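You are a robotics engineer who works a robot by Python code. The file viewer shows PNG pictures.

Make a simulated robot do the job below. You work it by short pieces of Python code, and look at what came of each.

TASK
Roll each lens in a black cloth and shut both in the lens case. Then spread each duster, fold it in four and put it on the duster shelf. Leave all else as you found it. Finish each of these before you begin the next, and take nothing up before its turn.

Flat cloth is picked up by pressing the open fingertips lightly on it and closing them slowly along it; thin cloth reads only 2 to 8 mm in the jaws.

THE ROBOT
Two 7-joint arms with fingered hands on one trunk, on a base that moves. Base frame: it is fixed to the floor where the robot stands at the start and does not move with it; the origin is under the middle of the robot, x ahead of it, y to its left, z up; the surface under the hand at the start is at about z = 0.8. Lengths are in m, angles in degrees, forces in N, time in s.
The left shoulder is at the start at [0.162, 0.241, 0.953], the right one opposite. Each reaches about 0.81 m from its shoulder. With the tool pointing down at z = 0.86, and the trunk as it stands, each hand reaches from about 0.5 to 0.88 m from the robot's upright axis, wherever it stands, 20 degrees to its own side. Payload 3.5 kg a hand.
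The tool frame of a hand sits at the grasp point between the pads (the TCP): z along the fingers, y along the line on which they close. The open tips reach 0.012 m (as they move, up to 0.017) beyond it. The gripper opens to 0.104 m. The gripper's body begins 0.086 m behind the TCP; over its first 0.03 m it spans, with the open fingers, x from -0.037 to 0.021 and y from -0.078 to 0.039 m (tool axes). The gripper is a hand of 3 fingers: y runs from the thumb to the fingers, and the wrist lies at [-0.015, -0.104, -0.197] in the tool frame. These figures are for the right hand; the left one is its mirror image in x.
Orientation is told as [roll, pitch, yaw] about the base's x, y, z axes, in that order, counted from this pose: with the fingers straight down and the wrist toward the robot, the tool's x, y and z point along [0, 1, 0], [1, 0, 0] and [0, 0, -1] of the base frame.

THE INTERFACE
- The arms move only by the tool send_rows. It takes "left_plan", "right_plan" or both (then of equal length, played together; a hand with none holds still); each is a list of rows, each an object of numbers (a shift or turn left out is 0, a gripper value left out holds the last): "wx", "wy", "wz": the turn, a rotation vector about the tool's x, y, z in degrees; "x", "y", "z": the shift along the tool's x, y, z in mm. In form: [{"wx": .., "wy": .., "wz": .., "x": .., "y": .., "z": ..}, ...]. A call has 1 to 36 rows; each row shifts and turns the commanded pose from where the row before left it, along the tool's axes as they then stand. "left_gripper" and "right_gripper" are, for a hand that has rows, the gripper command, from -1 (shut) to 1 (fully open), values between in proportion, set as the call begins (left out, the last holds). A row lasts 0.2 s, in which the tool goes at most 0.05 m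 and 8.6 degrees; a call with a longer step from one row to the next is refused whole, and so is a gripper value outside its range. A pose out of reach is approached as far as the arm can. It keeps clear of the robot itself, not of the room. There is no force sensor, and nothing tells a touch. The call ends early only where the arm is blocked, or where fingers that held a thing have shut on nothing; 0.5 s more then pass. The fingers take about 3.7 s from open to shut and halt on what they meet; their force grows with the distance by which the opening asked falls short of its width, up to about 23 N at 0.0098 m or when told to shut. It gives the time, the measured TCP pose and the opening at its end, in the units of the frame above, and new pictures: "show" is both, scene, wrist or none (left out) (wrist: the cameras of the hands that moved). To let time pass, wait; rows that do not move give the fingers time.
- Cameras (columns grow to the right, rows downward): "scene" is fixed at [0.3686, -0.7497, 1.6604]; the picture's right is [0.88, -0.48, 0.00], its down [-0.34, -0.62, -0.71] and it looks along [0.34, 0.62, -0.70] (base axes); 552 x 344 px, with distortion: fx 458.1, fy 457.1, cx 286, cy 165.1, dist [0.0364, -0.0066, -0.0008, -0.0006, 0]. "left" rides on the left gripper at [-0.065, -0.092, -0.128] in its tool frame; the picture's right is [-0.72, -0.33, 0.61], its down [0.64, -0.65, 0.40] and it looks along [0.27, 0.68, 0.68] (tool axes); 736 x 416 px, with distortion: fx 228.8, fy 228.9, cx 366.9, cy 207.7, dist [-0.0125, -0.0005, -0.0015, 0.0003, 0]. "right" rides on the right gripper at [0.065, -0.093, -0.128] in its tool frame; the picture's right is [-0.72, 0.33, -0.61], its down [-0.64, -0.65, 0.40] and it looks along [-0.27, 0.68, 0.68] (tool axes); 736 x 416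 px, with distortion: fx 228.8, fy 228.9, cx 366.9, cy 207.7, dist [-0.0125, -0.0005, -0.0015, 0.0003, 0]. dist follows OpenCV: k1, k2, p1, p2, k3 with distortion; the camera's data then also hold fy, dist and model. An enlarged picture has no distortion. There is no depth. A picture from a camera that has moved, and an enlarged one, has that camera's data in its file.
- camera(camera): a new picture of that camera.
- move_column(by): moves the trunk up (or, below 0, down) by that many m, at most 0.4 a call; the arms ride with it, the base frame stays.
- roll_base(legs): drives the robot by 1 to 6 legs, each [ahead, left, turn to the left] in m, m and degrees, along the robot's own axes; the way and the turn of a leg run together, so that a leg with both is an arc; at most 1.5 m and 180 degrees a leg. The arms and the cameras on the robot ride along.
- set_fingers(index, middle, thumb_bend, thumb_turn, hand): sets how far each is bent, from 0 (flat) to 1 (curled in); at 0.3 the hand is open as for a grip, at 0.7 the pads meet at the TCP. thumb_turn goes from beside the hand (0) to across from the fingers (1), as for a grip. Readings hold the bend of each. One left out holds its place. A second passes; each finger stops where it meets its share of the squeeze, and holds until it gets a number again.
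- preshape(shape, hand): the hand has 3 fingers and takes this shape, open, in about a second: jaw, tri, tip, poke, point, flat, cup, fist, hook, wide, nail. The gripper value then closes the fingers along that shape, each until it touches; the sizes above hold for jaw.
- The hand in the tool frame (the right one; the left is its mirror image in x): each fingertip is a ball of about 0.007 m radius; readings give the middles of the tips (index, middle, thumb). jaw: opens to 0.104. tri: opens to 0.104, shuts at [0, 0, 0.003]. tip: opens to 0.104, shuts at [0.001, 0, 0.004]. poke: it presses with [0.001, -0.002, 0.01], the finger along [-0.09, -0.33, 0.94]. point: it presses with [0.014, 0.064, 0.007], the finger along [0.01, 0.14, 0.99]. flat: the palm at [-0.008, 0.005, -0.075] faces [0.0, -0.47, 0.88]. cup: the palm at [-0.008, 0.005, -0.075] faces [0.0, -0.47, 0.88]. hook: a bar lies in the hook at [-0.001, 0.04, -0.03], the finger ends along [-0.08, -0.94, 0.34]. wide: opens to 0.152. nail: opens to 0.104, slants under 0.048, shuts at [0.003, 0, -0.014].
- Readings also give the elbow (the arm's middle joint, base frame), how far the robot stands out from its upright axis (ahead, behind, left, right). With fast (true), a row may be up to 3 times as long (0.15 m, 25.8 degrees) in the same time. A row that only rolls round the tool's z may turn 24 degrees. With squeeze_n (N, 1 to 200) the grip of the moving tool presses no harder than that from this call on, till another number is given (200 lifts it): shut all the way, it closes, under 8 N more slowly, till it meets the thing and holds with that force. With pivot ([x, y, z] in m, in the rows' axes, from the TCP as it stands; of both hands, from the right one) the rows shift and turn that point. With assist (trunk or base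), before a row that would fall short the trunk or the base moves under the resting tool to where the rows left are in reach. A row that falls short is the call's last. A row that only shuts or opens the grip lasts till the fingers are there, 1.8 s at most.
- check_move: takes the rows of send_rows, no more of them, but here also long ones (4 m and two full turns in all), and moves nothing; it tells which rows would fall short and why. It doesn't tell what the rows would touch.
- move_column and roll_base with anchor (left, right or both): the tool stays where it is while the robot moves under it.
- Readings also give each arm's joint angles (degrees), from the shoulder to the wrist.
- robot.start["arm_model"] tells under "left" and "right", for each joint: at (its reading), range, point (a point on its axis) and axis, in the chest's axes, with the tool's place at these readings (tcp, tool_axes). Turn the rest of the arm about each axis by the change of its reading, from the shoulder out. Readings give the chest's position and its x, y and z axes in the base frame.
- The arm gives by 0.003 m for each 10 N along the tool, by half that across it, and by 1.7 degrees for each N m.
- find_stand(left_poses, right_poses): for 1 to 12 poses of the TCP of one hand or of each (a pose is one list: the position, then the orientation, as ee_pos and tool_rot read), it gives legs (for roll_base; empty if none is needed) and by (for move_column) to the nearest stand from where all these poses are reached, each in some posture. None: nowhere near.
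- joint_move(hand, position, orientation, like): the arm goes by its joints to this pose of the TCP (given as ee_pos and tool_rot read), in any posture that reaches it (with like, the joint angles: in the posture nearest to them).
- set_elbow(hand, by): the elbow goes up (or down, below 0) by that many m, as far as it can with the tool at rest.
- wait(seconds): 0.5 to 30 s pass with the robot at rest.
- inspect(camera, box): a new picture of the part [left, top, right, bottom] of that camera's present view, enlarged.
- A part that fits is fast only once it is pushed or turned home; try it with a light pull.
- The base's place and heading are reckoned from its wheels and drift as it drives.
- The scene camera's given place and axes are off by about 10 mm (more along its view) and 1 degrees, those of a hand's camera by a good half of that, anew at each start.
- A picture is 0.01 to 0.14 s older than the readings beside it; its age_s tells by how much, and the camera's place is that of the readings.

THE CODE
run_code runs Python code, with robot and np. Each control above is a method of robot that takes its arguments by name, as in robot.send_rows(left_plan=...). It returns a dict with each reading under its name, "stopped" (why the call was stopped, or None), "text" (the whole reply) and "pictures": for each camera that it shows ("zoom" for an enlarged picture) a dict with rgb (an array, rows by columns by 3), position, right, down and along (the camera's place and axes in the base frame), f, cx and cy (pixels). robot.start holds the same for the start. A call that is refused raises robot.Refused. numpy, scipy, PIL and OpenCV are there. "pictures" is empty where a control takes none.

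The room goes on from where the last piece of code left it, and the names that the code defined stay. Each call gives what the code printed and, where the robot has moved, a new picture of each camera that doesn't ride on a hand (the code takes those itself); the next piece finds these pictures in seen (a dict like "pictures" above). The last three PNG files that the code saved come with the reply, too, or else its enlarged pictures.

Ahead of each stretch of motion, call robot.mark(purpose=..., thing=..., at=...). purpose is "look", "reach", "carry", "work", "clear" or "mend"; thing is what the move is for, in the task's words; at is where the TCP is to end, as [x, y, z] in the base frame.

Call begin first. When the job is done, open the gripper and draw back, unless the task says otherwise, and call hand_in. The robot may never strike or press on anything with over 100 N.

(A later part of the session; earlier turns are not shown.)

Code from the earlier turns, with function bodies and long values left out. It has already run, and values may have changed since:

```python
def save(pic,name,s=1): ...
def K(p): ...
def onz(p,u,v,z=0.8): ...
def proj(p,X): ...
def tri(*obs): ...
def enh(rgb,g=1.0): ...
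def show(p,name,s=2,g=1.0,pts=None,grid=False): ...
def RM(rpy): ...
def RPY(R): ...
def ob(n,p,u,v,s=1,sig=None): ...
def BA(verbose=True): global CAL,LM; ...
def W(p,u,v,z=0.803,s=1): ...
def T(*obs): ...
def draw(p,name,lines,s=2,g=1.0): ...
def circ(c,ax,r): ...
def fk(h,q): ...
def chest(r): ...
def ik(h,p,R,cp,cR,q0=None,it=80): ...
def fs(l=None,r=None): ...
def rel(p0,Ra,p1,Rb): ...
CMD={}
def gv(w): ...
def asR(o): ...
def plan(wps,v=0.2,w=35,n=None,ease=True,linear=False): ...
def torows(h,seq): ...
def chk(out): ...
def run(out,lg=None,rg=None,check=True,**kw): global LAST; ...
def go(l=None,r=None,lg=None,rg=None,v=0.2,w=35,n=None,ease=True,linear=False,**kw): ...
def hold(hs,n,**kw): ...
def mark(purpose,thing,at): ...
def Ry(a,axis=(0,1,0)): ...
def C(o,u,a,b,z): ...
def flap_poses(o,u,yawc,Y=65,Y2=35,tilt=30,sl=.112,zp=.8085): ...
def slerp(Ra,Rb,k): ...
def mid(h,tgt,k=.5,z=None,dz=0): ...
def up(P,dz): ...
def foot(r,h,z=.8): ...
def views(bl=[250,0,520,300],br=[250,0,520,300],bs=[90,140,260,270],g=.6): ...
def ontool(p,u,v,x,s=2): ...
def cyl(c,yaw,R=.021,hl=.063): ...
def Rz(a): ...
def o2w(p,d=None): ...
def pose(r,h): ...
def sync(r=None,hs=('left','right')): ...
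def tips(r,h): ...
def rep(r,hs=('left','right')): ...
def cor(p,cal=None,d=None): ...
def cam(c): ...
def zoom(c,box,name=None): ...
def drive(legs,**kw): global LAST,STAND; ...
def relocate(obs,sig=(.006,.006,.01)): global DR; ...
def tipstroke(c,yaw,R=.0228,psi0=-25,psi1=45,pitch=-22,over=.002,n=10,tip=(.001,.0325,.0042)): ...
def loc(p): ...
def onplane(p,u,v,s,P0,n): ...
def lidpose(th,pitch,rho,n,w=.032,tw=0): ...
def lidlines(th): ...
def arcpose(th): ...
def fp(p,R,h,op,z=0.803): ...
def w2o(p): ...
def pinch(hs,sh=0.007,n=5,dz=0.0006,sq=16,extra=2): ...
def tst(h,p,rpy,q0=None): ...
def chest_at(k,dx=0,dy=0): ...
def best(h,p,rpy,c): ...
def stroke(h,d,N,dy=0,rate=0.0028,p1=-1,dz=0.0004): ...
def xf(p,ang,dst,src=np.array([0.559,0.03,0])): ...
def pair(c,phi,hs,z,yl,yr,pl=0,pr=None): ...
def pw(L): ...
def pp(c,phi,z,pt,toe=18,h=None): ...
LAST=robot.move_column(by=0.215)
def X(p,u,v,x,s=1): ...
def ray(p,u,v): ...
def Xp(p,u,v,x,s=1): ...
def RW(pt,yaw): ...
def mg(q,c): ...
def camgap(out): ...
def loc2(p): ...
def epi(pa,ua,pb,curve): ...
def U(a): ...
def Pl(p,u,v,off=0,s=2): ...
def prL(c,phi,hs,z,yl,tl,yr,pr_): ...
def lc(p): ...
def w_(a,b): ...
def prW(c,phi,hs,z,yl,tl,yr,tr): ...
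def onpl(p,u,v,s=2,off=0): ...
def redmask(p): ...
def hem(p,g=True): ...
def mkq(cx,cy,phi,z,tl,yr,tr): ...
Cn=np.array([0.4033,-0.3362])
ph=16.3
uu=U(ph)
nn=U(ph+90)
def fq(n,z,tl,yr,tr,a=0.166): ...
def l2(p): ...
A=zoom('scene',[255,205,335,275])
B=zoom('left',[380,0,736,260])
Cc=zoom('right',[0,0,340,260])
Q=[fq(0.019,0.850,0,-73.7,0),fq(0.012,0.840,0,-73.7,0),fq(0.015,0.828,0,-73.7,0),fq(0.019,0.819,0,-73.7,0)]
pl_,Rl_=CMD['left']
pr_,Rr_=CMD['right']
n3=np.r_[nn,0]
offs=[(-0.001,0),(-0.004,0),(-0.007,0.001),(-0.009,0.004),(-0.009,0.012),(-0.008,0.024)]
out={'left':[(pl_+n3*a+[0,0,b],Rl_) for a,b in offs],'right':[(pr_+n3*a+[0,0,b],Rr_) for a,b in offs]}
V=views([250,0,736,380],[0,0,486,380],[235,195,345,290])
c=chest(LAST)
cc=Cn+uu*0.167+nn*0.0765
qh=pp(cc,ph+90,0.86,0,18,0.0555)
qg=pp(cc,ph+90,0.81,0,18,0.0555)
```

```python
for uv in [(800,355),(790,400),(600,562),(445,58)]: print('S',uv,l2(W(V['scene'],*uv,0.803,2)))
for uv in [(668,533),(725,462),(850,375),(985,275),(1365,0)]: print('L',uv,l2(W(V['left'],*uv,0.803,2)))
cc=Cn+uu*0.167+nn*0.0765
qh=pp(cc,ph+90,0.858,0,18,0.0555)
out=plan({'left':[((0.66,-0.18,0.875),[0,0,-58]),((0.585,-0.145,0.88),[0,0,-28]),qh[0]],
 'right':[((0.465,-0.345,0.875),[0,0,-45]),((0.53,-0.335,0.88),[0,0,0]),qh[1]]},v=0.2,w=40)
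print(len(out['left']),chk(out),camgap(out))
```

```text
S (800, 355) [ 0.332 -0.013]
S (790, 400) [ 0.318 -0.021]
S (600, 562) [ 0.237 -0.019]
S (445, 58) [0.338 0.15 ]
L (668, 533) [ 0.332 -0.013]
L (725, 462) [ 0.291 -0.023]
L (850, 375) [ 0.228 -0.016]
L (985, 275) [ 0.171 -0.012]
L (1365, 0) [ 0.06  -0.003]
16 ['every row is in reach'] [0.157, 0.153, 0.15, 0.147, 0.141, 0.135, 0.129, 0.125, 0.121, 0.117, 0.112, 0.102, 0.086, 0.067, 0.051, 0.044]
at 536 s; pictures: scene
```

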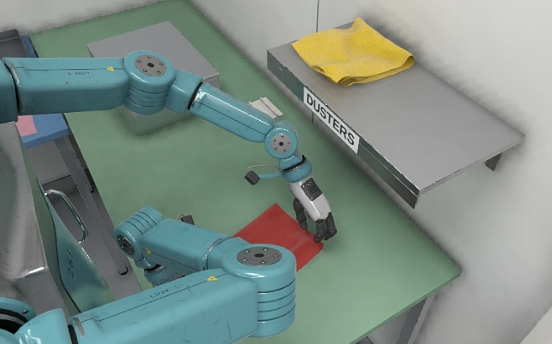

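```python
qh=pp(cc,ph+90,0.858,0,18.5,0.0565)
out=plan({'left':[((0.66,-0.18,0.875),[0,0,-58]),((0.585,-0.145,0.88),[0,0,-28]),qh[0]],
 'right':[((0.465,-0.345,0.875),[0,0,-45]),((0.53,-0.335,0.88),[0,0,0]),qh[1]]},v=0.2,w=40)
mark('reach','red duster',qh[1][0])
r=run(out,lg=gv(0.042),rg=gv(0.055))
V=views([150,0,736,416],[0,0,586,416],[130,170,380,344])
```

```text
left [ 0.5263 -0.1611  0.8581] [ 0.1 -0.2 -2.1] err [0.1 0.6 0.1] [ 0.1 -0.2  0.1] w 0.0394 tips [[-0.0062, 0.0286, 0.0052], [0.0109, 0.0279, 0.004], [0.0004, -0.0293, 0.0029]] q [71.3, 32.9, -107.4, 123.9, 18.1, -83.8, 101.6]
right [ 0.559  -0.2704  0.8573] [-0.3  0.  34.6] err [ 1.  -0.2 -0.7] [-0.2 -0.2 -0.2] w 0.0546 tips [[0.0067, 0.0337, 0.0048], [-0.011, 0.0339, 0.0034], [0.0001, -0.0354, 0.0033]] q [90.7, 20.1, -124.3, 111.0, -153.9, 50.1, -89.7]
t 540.0 stopped None chest [0.1709, -0.2515, 1.2492] base [0.1319, -0.2549, -0.6]
at 540 s; pictures: scene, a.png, b.png, c.png
```

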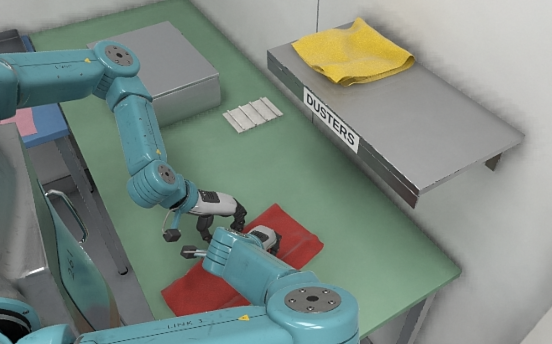

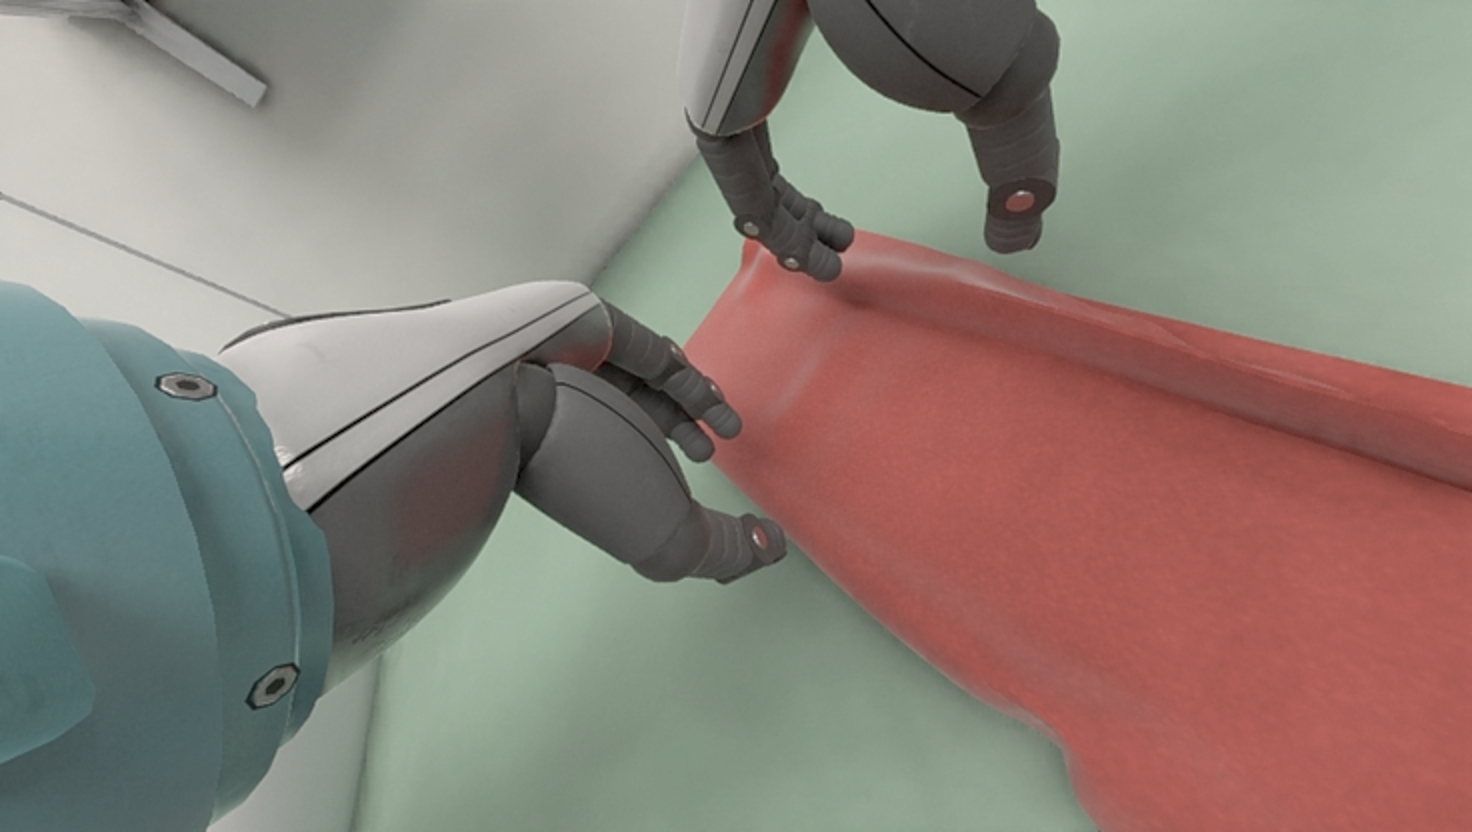

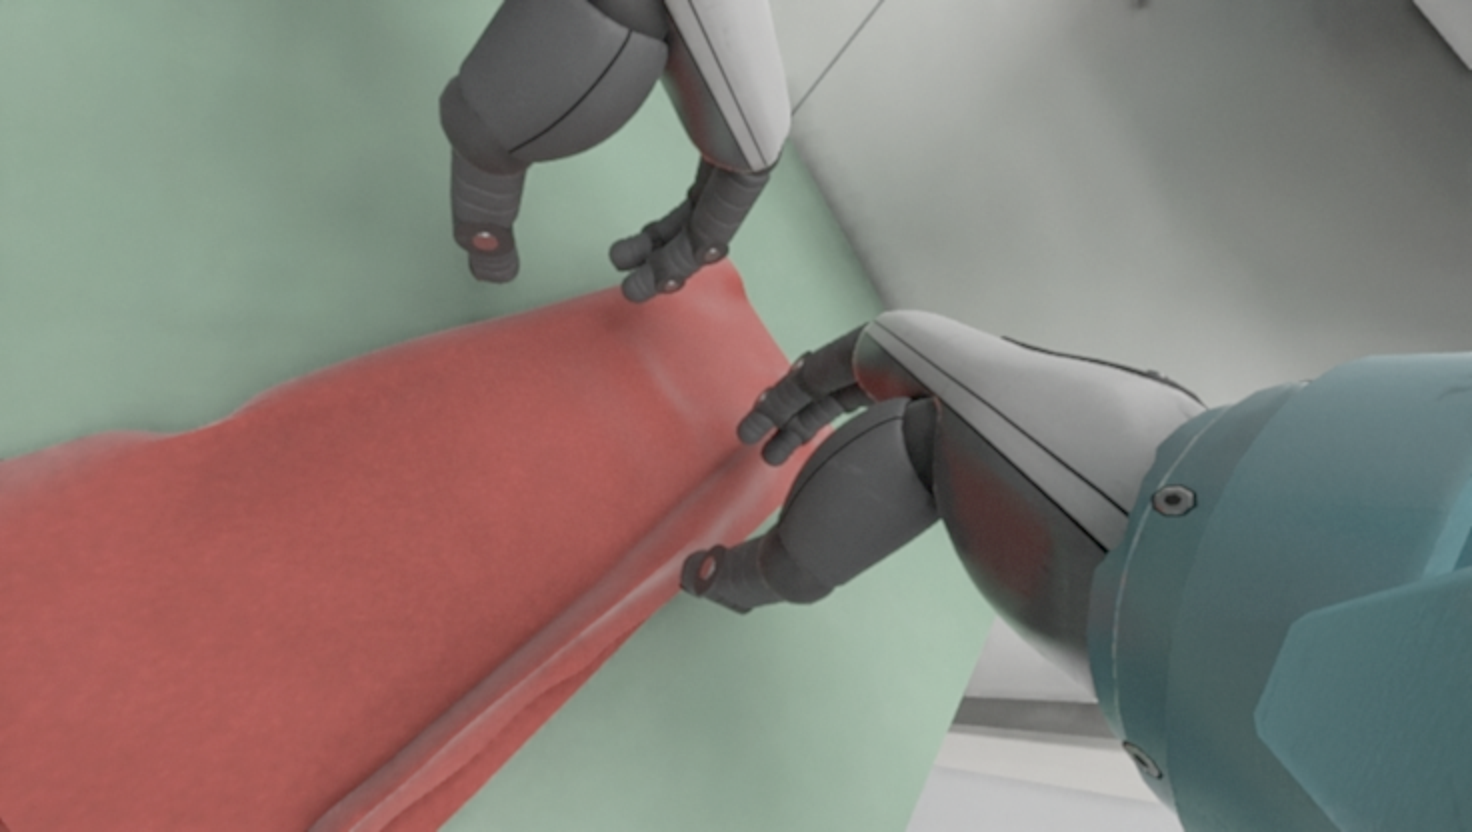

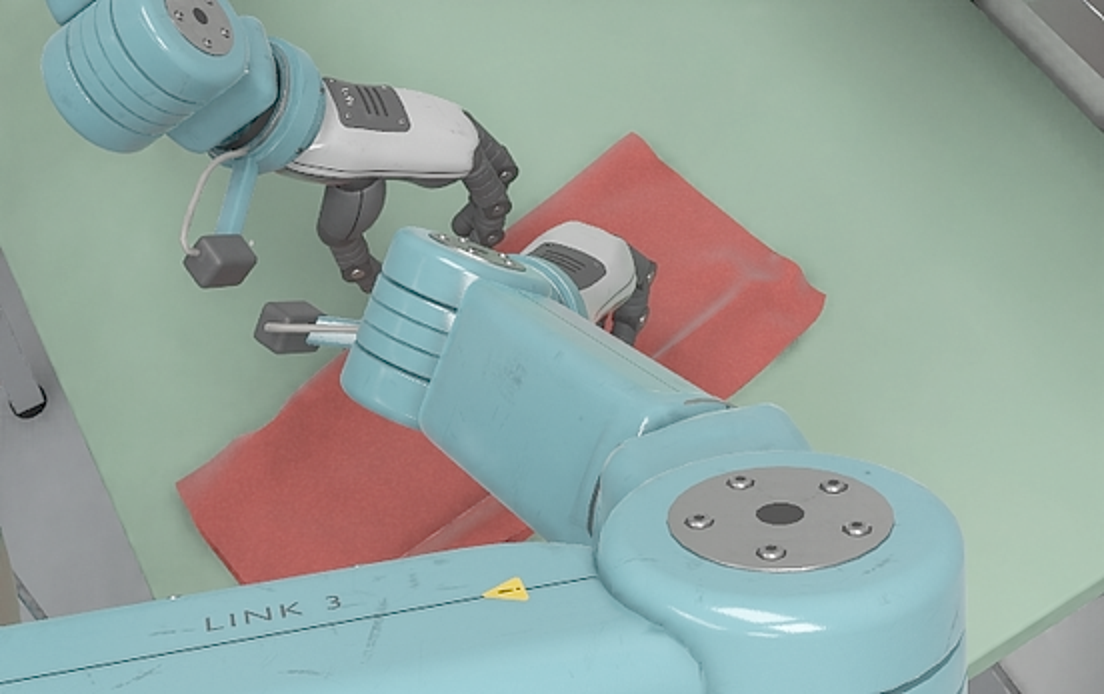

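```python
for uv in [(826,295),(633,132),(177,484),(243,583),(527,535),(725,398),(240,438),(340,352)]: print('S',uv,l2(W(V['scene'],*uv,0.803,2)))
for uv in [(440,830),(560,705),(680,590),(780,505),(310,830),(520,650),(650,530),(740,450),(385,825),(520,710),(610,650),(620,288),(480,322),(300,378),(170,435),(0,460)]: print('R',uv,l2(W(V['right'],*uv,0.803,2)))
for uv in [(715,465),(830,580),(960,685),(1060,745),(1470,385),(1200,325),(1000,272),(1470,490),(1150,385),(900,320)]: print('L',uv,l2(W(V['left'],*uv,0.803,2)))
A=zoom('right',[60,220,360,416]);show(A,'a.png',2,0.6)
B=zoom('left',[450,80,736,260]);show(B,'b.png',2,0.6)
Cc=zoom('scene',[160,260,280,330]);show(Cc,'c.png',2,0.6)
```

```text
S (826, 295) [ 0.332 -0.013]
S (633, 132) [0.338 0.149]
S (177, 484) [0.008 0.149]
S (243, 583) [-0.    0.08]
S (527, 535) [ 0.116 -0.002]
S (725, 398) [ 0.244 -0.018]
S (240, 438) [0.047 0.147]
S (340, 352) [0.117 0.152]
R (440, 830) [ 0.045 -0.001]
R (560, 705) [ 0.086 -0.002]
R (680, 590) [ 0.149 -0.006]
R (780, 505) [ 0.234 -0.017]
R (310, 830) [0.027 0.025]
R (520, 650) [0.086 0.023]
R (650, 530) [0.155 0.025]
R (740, 450) [0.234 0.025]
R (385, 825) [0.037 0.012]
R (520, 710) [0.076 0.008]
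R (610, 650) [ 0.11  -0.001]
R (620, 288) [0.231 0.146]
R (480, 322) [0.148 0.148]
R (300, 378) [0.083 0.146]
R (170, 435) [0.051 0.14 ]
R (0, 460) [0.026 0.146]
L (715, 465) [0.234 0.148]
L (830, 580) [0.137 0.148]
L (960, 685) [0.08  0.142]
L (1060, 745) [0.054 0.135]
L (1470, 385) [ 0.037 -0.001]
L (1200, 325) [ 0.088 -0.002]
L (1000, 272) [ 0.158 -0.008]
L (1470, 490) [0.028 0.025]
L (1150, 385) [0.089 0.023]
L (900, 320) [0.187 0.028]
at 540 s; pictures: a.png, b.png, c.png
```

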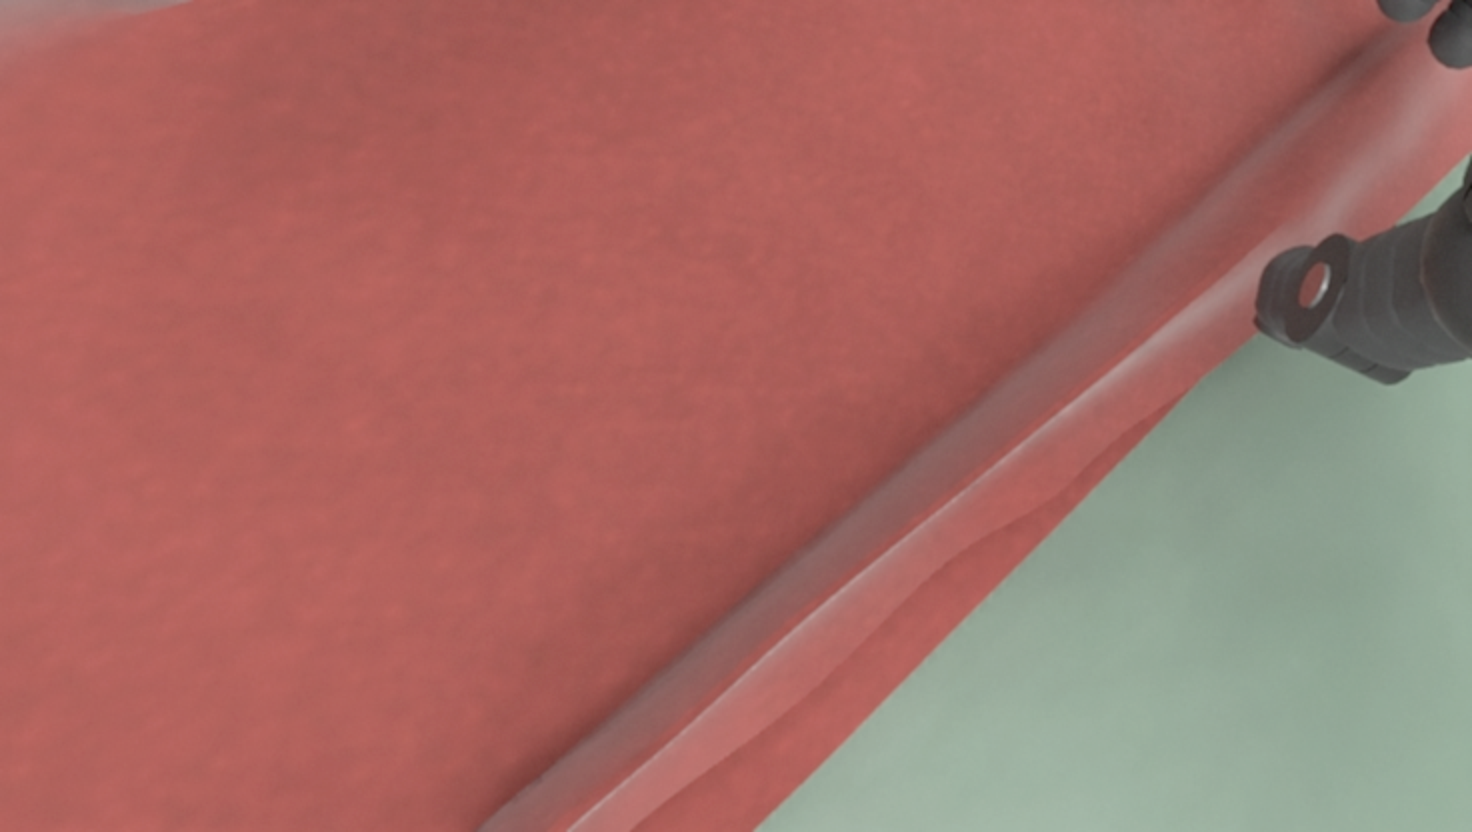

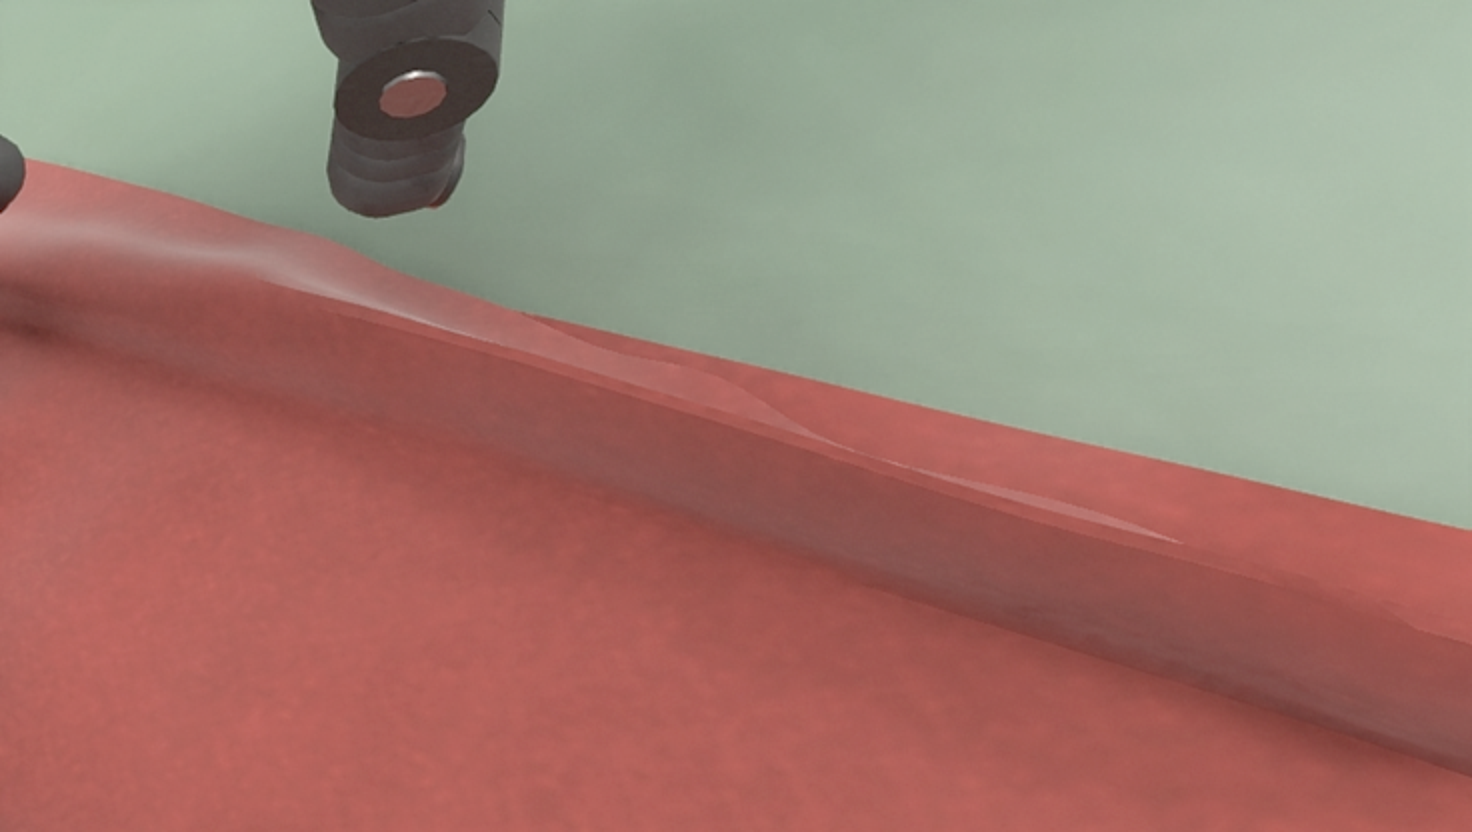

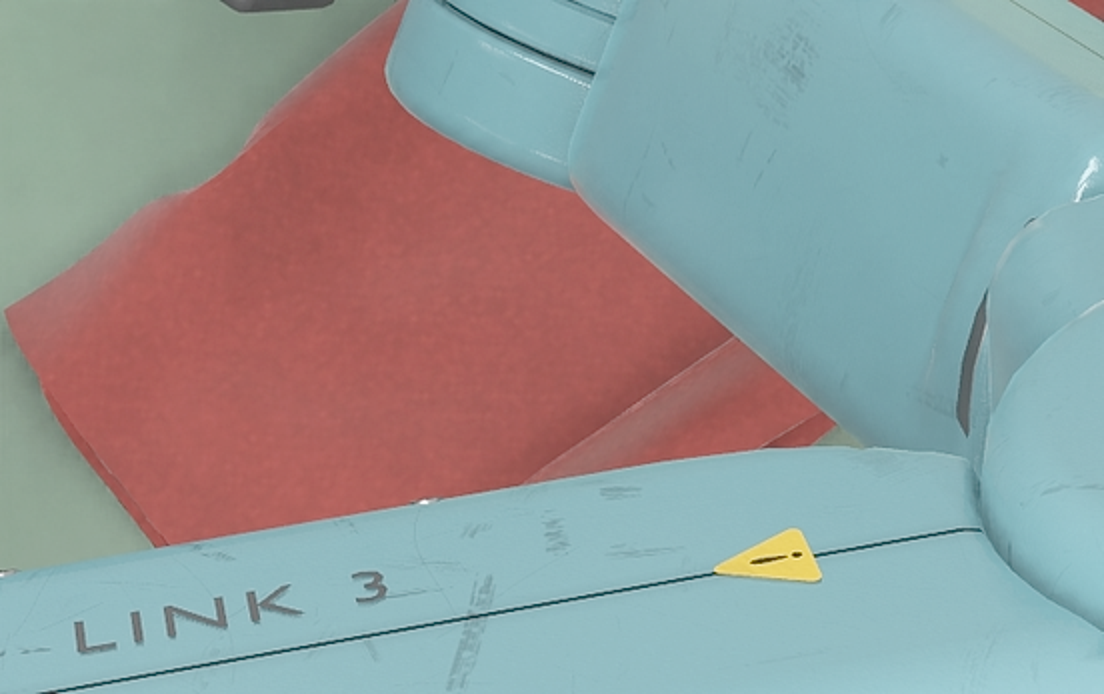

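```python
am=0.168
PL=np.r_[Cn+uu*am+nn*0.129,0.8100];PR=np.r_[Cn+uu*am+nn*0.032,0.8097]
RL=RM([-5,-1,ph-22]);RR=RM([0,-1,ph+17])
out=plan({'left':[(PL+[0,0,0.022],RL),(PL,RL)],'right':[(PR+[0,0,0.022]+n3*0.002,RR),(PR,RR)]},v=0.05)
print(len(out['left']),chk(out),camgap(out),mg(((PL,RL),(PR,RR)),c))
```

```text
8 ['every row is in reach'] [0.048, 0.047, 0.047, 0.047, 0.047, 0.048, 0.048, 0.049] [27.8, 3.3]
at 540 s; pictures: scene
```

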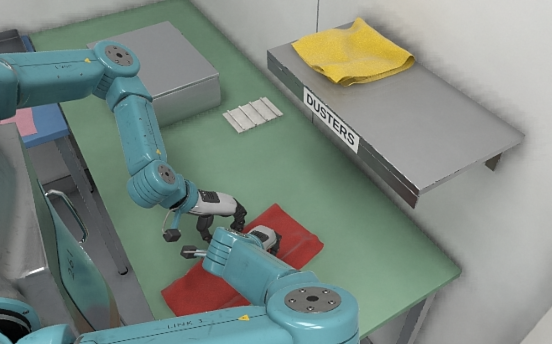

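```python
mark('reach','red duster',PR)
r=run(out)
V=views([250,0,650,330],[90,0,490,330],None)
```

```text
left [ 0.5289 -0.1652  0.8133] [-4.8 -0.9 -5.7] err [0.5 0.1 3.3] [0.2 0.1 0. ] w 0.04 tips [[-0.0062, 0.0286, 0.0052], [0.0107, 0.0277, 0.003], [0.0004, -0.0293, 0.0029]] q [66.2, 34.9, -109.8, 117.2, 9.5, -70.2, 102.5]
right [ 0.5561 -0.2583  0.8128] [-0.2 -0.8 33.1] err [0.5 0.  3.1] [-0.3  0.1 -0.2] w 0.0549 tips [[0.0067, 0.0337, 0.0048], [-0.011, 0.0339, 0.0034], [0.0001, -0.0354, 0.0033]] q [82.7, 16.9, -124.3, 103.8, -160.7, 50.4, -86.6]
t 542.1 stopped None chest [0.1697, -0.2515, 1.2502] base [0.1319, -0.2549, -0.6]
at 542 s; pictures: scene, a.png, b.png
```

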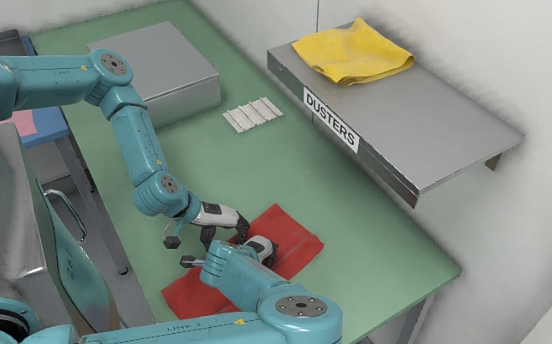

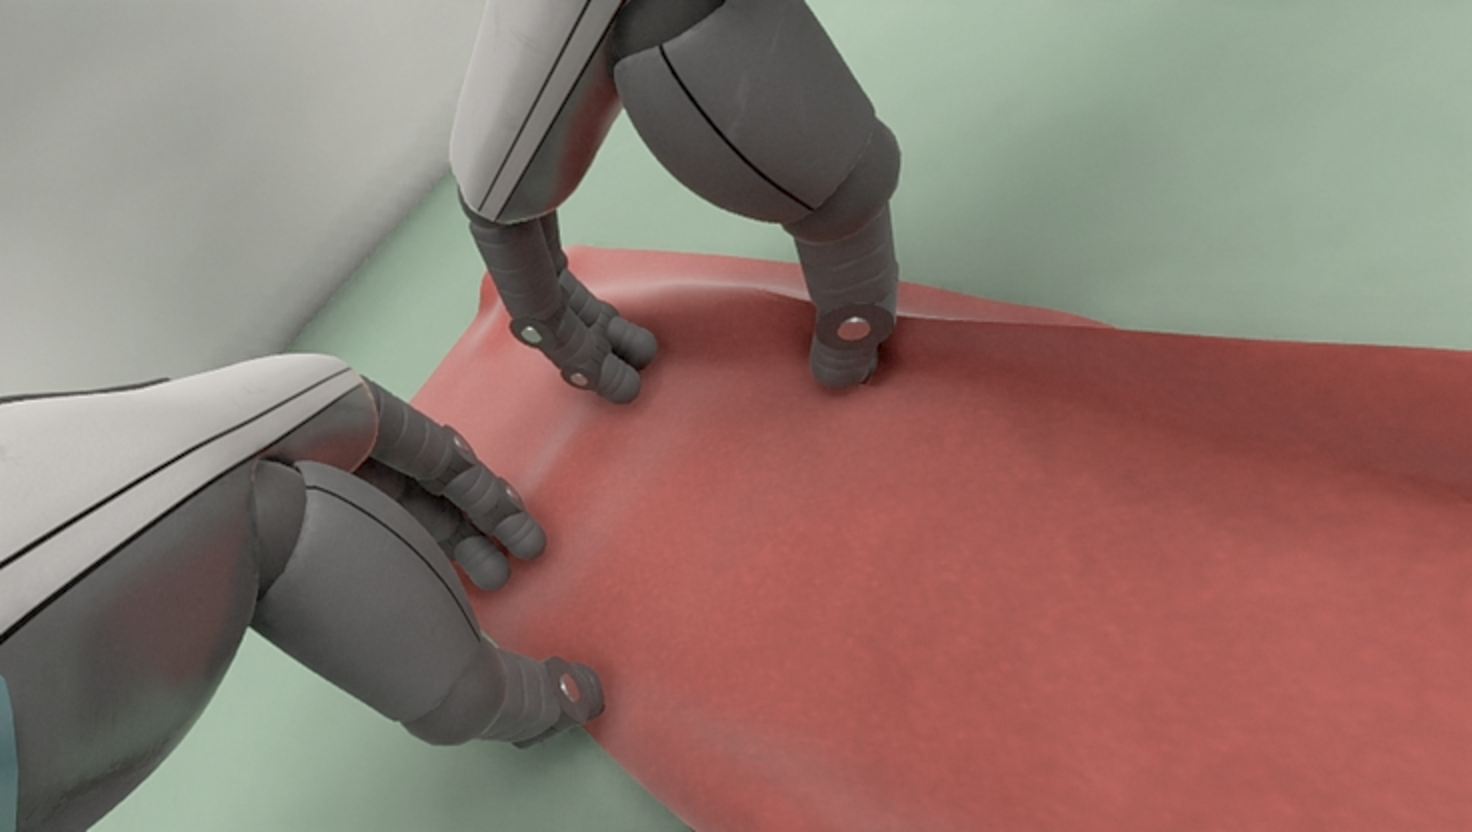

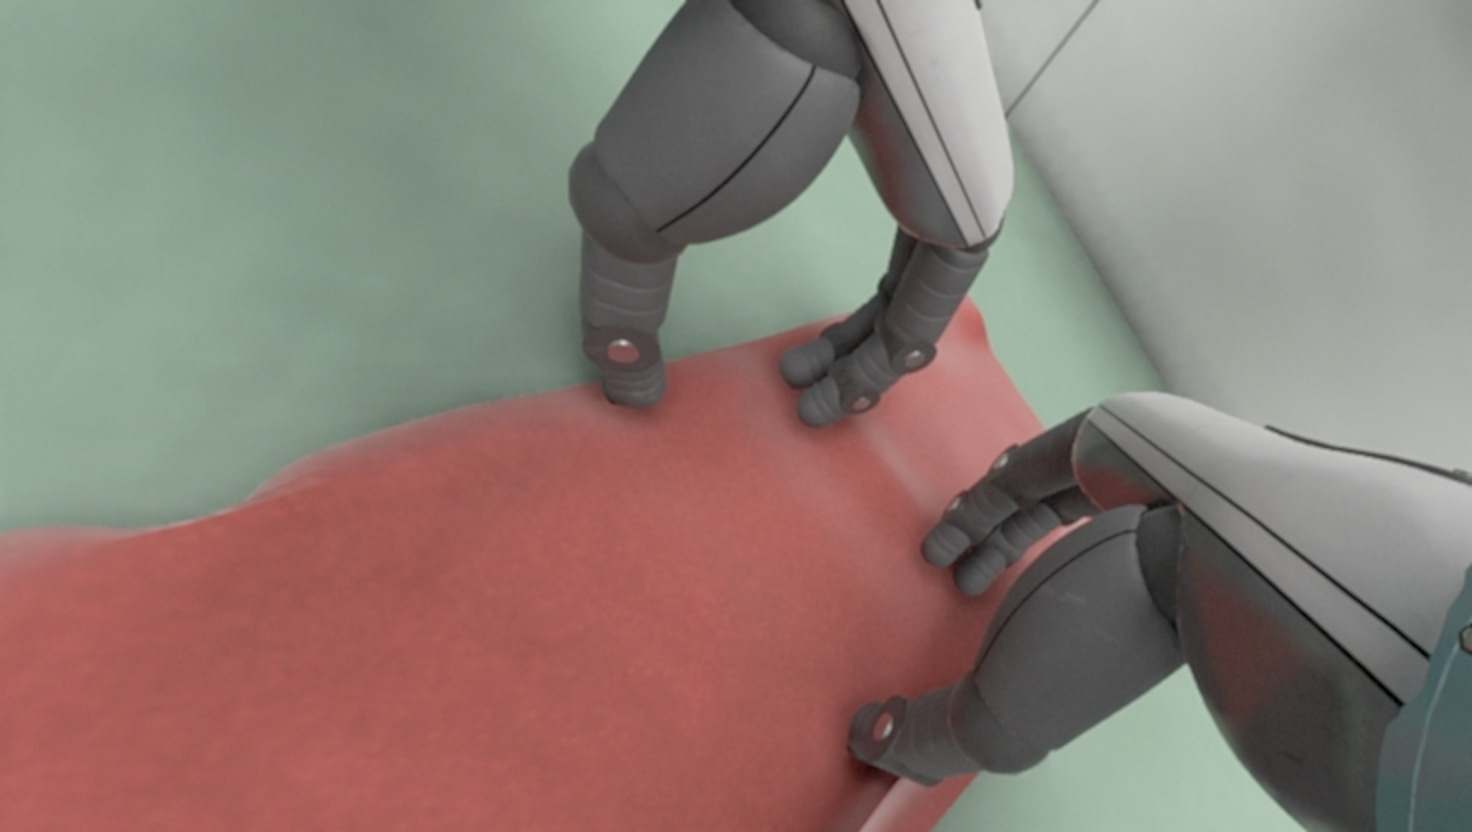

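```python
mark('work','red duster',PR)
r=pinch(['left','right'],sh=0.0,n=9,dz=-0.0005,sq=16,extra=3)
for h in ('left','right'):
    t=np.array(r[h+'_fingertips']);print(h,'gap',round(t[0,1]-t[2,1],4),round(t[1,1]-t[2,1],4))
V=views([250,0,650,330],[90,0,490,330],[150,190,350,330])
```

```text
left [ 0.529  -0.1673  0.8141] [-5.  -1.2 -5.8] err [ 0.6 -2.   4.6] [-0.  -0.2 -0.1] w 0.0 tips [[-0.0017, 0.0028, 0.0036], [0.0123, 0.0058, 0.0027], [0.0033, -0.0103, 0.0036]] q [66.1, 34.7, -109.7, 117.2, 9.2, -70.3, 102.7]
right [ 0.5562 -0.2577  0.8124] [-0.1 -1.1 33.2] err [0.6 0.6 3.2] [-0.  -0.1 -0.1] w 0.0 tips [[0.005, 0.0011, 0.0023], [-0.0101, -0.0013, 0.0034], [-0.0005, -0.0137, 0.0028]] q [82.4, 16.9, -124.2, 103.7, -161.3, 50.4, -86.3]
t 546.8 stopped None chest [0.1695, -0.2517, 1.2501] base [0.1319, -0.2549, -0.6]
left gap 0.0131 0.0161
right gap 0.0148 0.0124
at 547 s; pictures: scene, a.png, b.png, c.png
```

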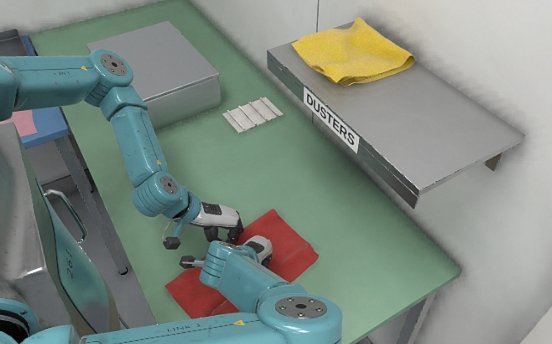

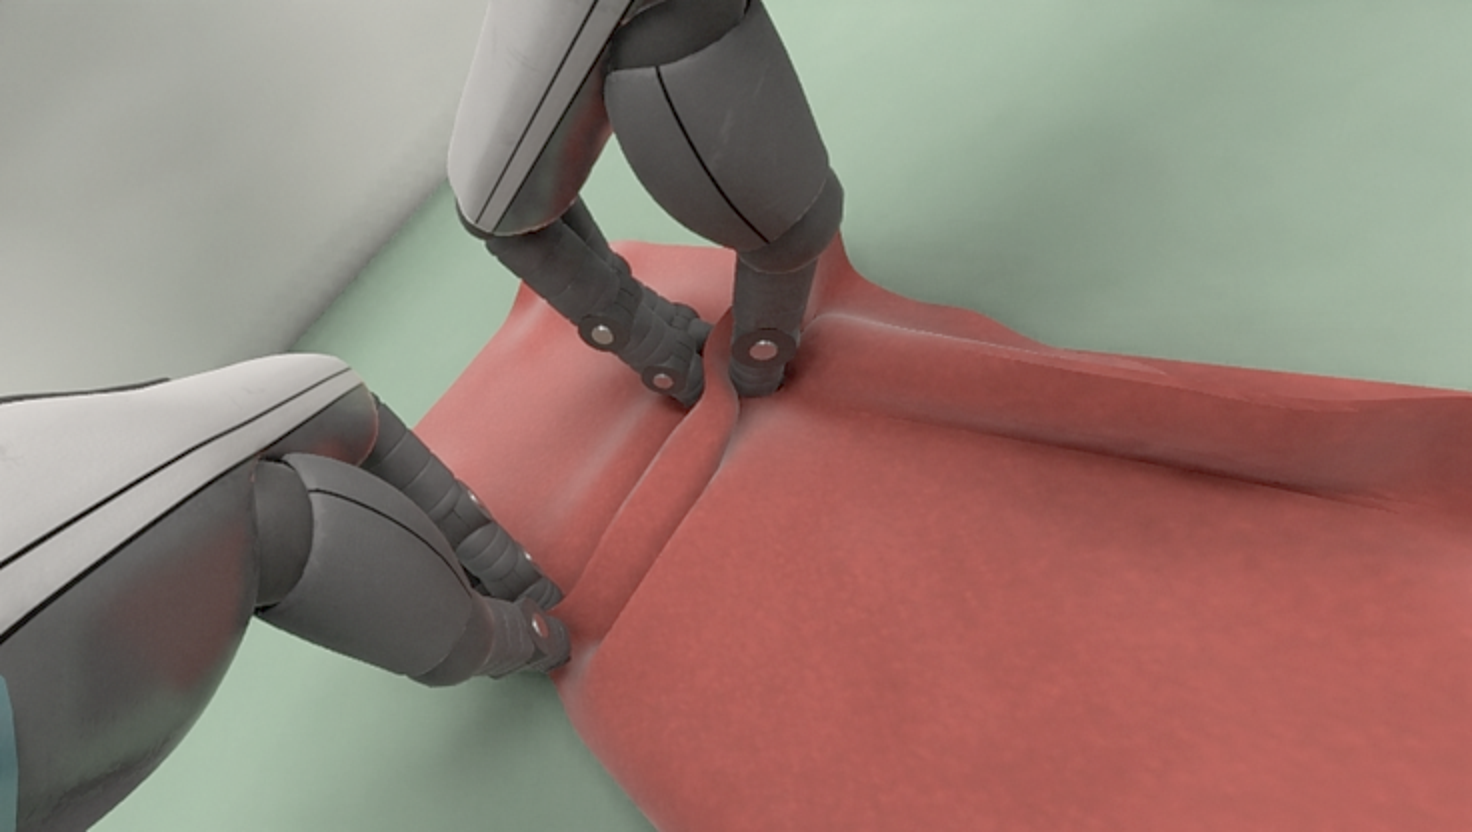

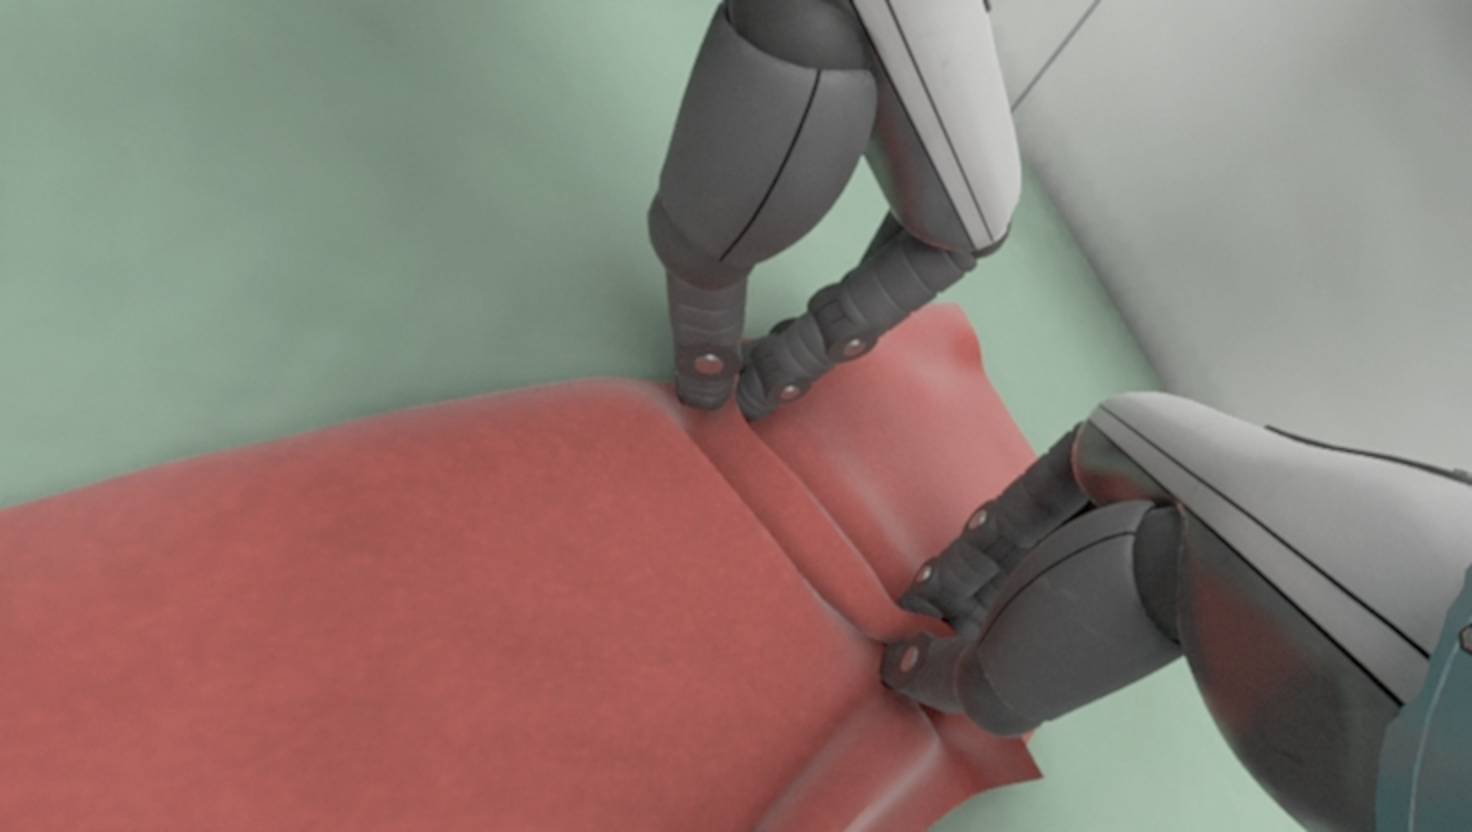

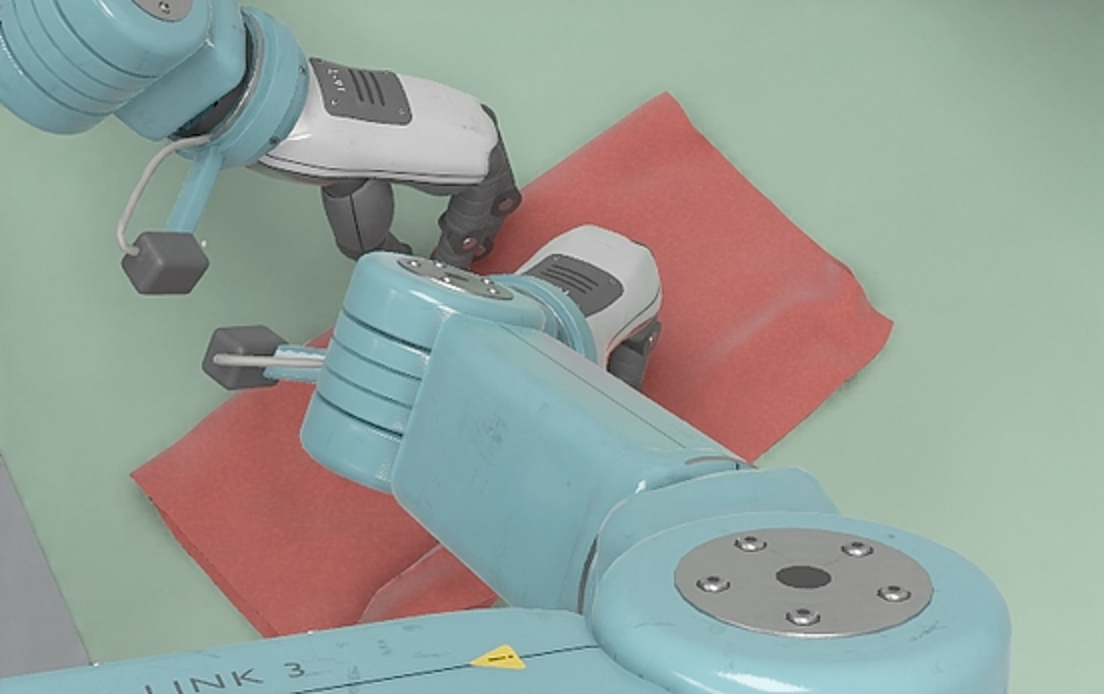

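```python
pl_,Rl_=CMD['left'];pr_,Rr_=CMD['right']
mark('work','red duster',pr_+[0,0,0.045])
r=go(l=[(pl_+[0,0,0.015],Rl_),(pl_+[0,0,0.045],Rl_)],r=[(pr_+[0,0,0.015],Rr_),(pr_+[0,0,0.045],Rr_)],v=0.06)
for h in ('left','right'):
    t=np.array(r[h+'_fingertips']);print(h,'gap',round(t[0,1]-t[2,1],4),round(t[1,1]-t[2,1],4))
V=views([250,0,700,380],[40,0,490,380],[150,190,350,330])
```

```text
left [ 0.5285 -0.1657  0.8546] [-4.9 -1.  -5.7] err [ 0.1 -0.5  0.1] [ 0.1 -0.   0. ] w 0.0 tips [[-0.0017, 0.0028, 0.0036], [0.0123, 0.0058, 0.0027], [0.0027, -0.0094, 0.0038]] q [70.5, 36.6, -107.9, 123.9, 14.5, -74.6, 100.9]
right [ 0.5562 -0.2583  0.8534] [-0.2 -1.1 33. ] err [ 0.6  0.  -0.8] [-0.1 -0.2 -0.3] w 0.0 tips [[0.005, 0.0011, 0.0023], [-0.0101, -0.0013, 0.0034], [-0.0005, -0.0137, 0.0028]] q [88.0, 18.5, -122.7, 110.1, -156.1, 53.3, -87.7]
t 548.3 stopped None chest [0.1705, -0.2515, 1.2502] base [0.1319, -0.2549, -0.6]
left gap 0.0122 0.0152
right gap 0.0148 0.0124
at 548 s; pictures: scene, a.png, b.png, c.png
```

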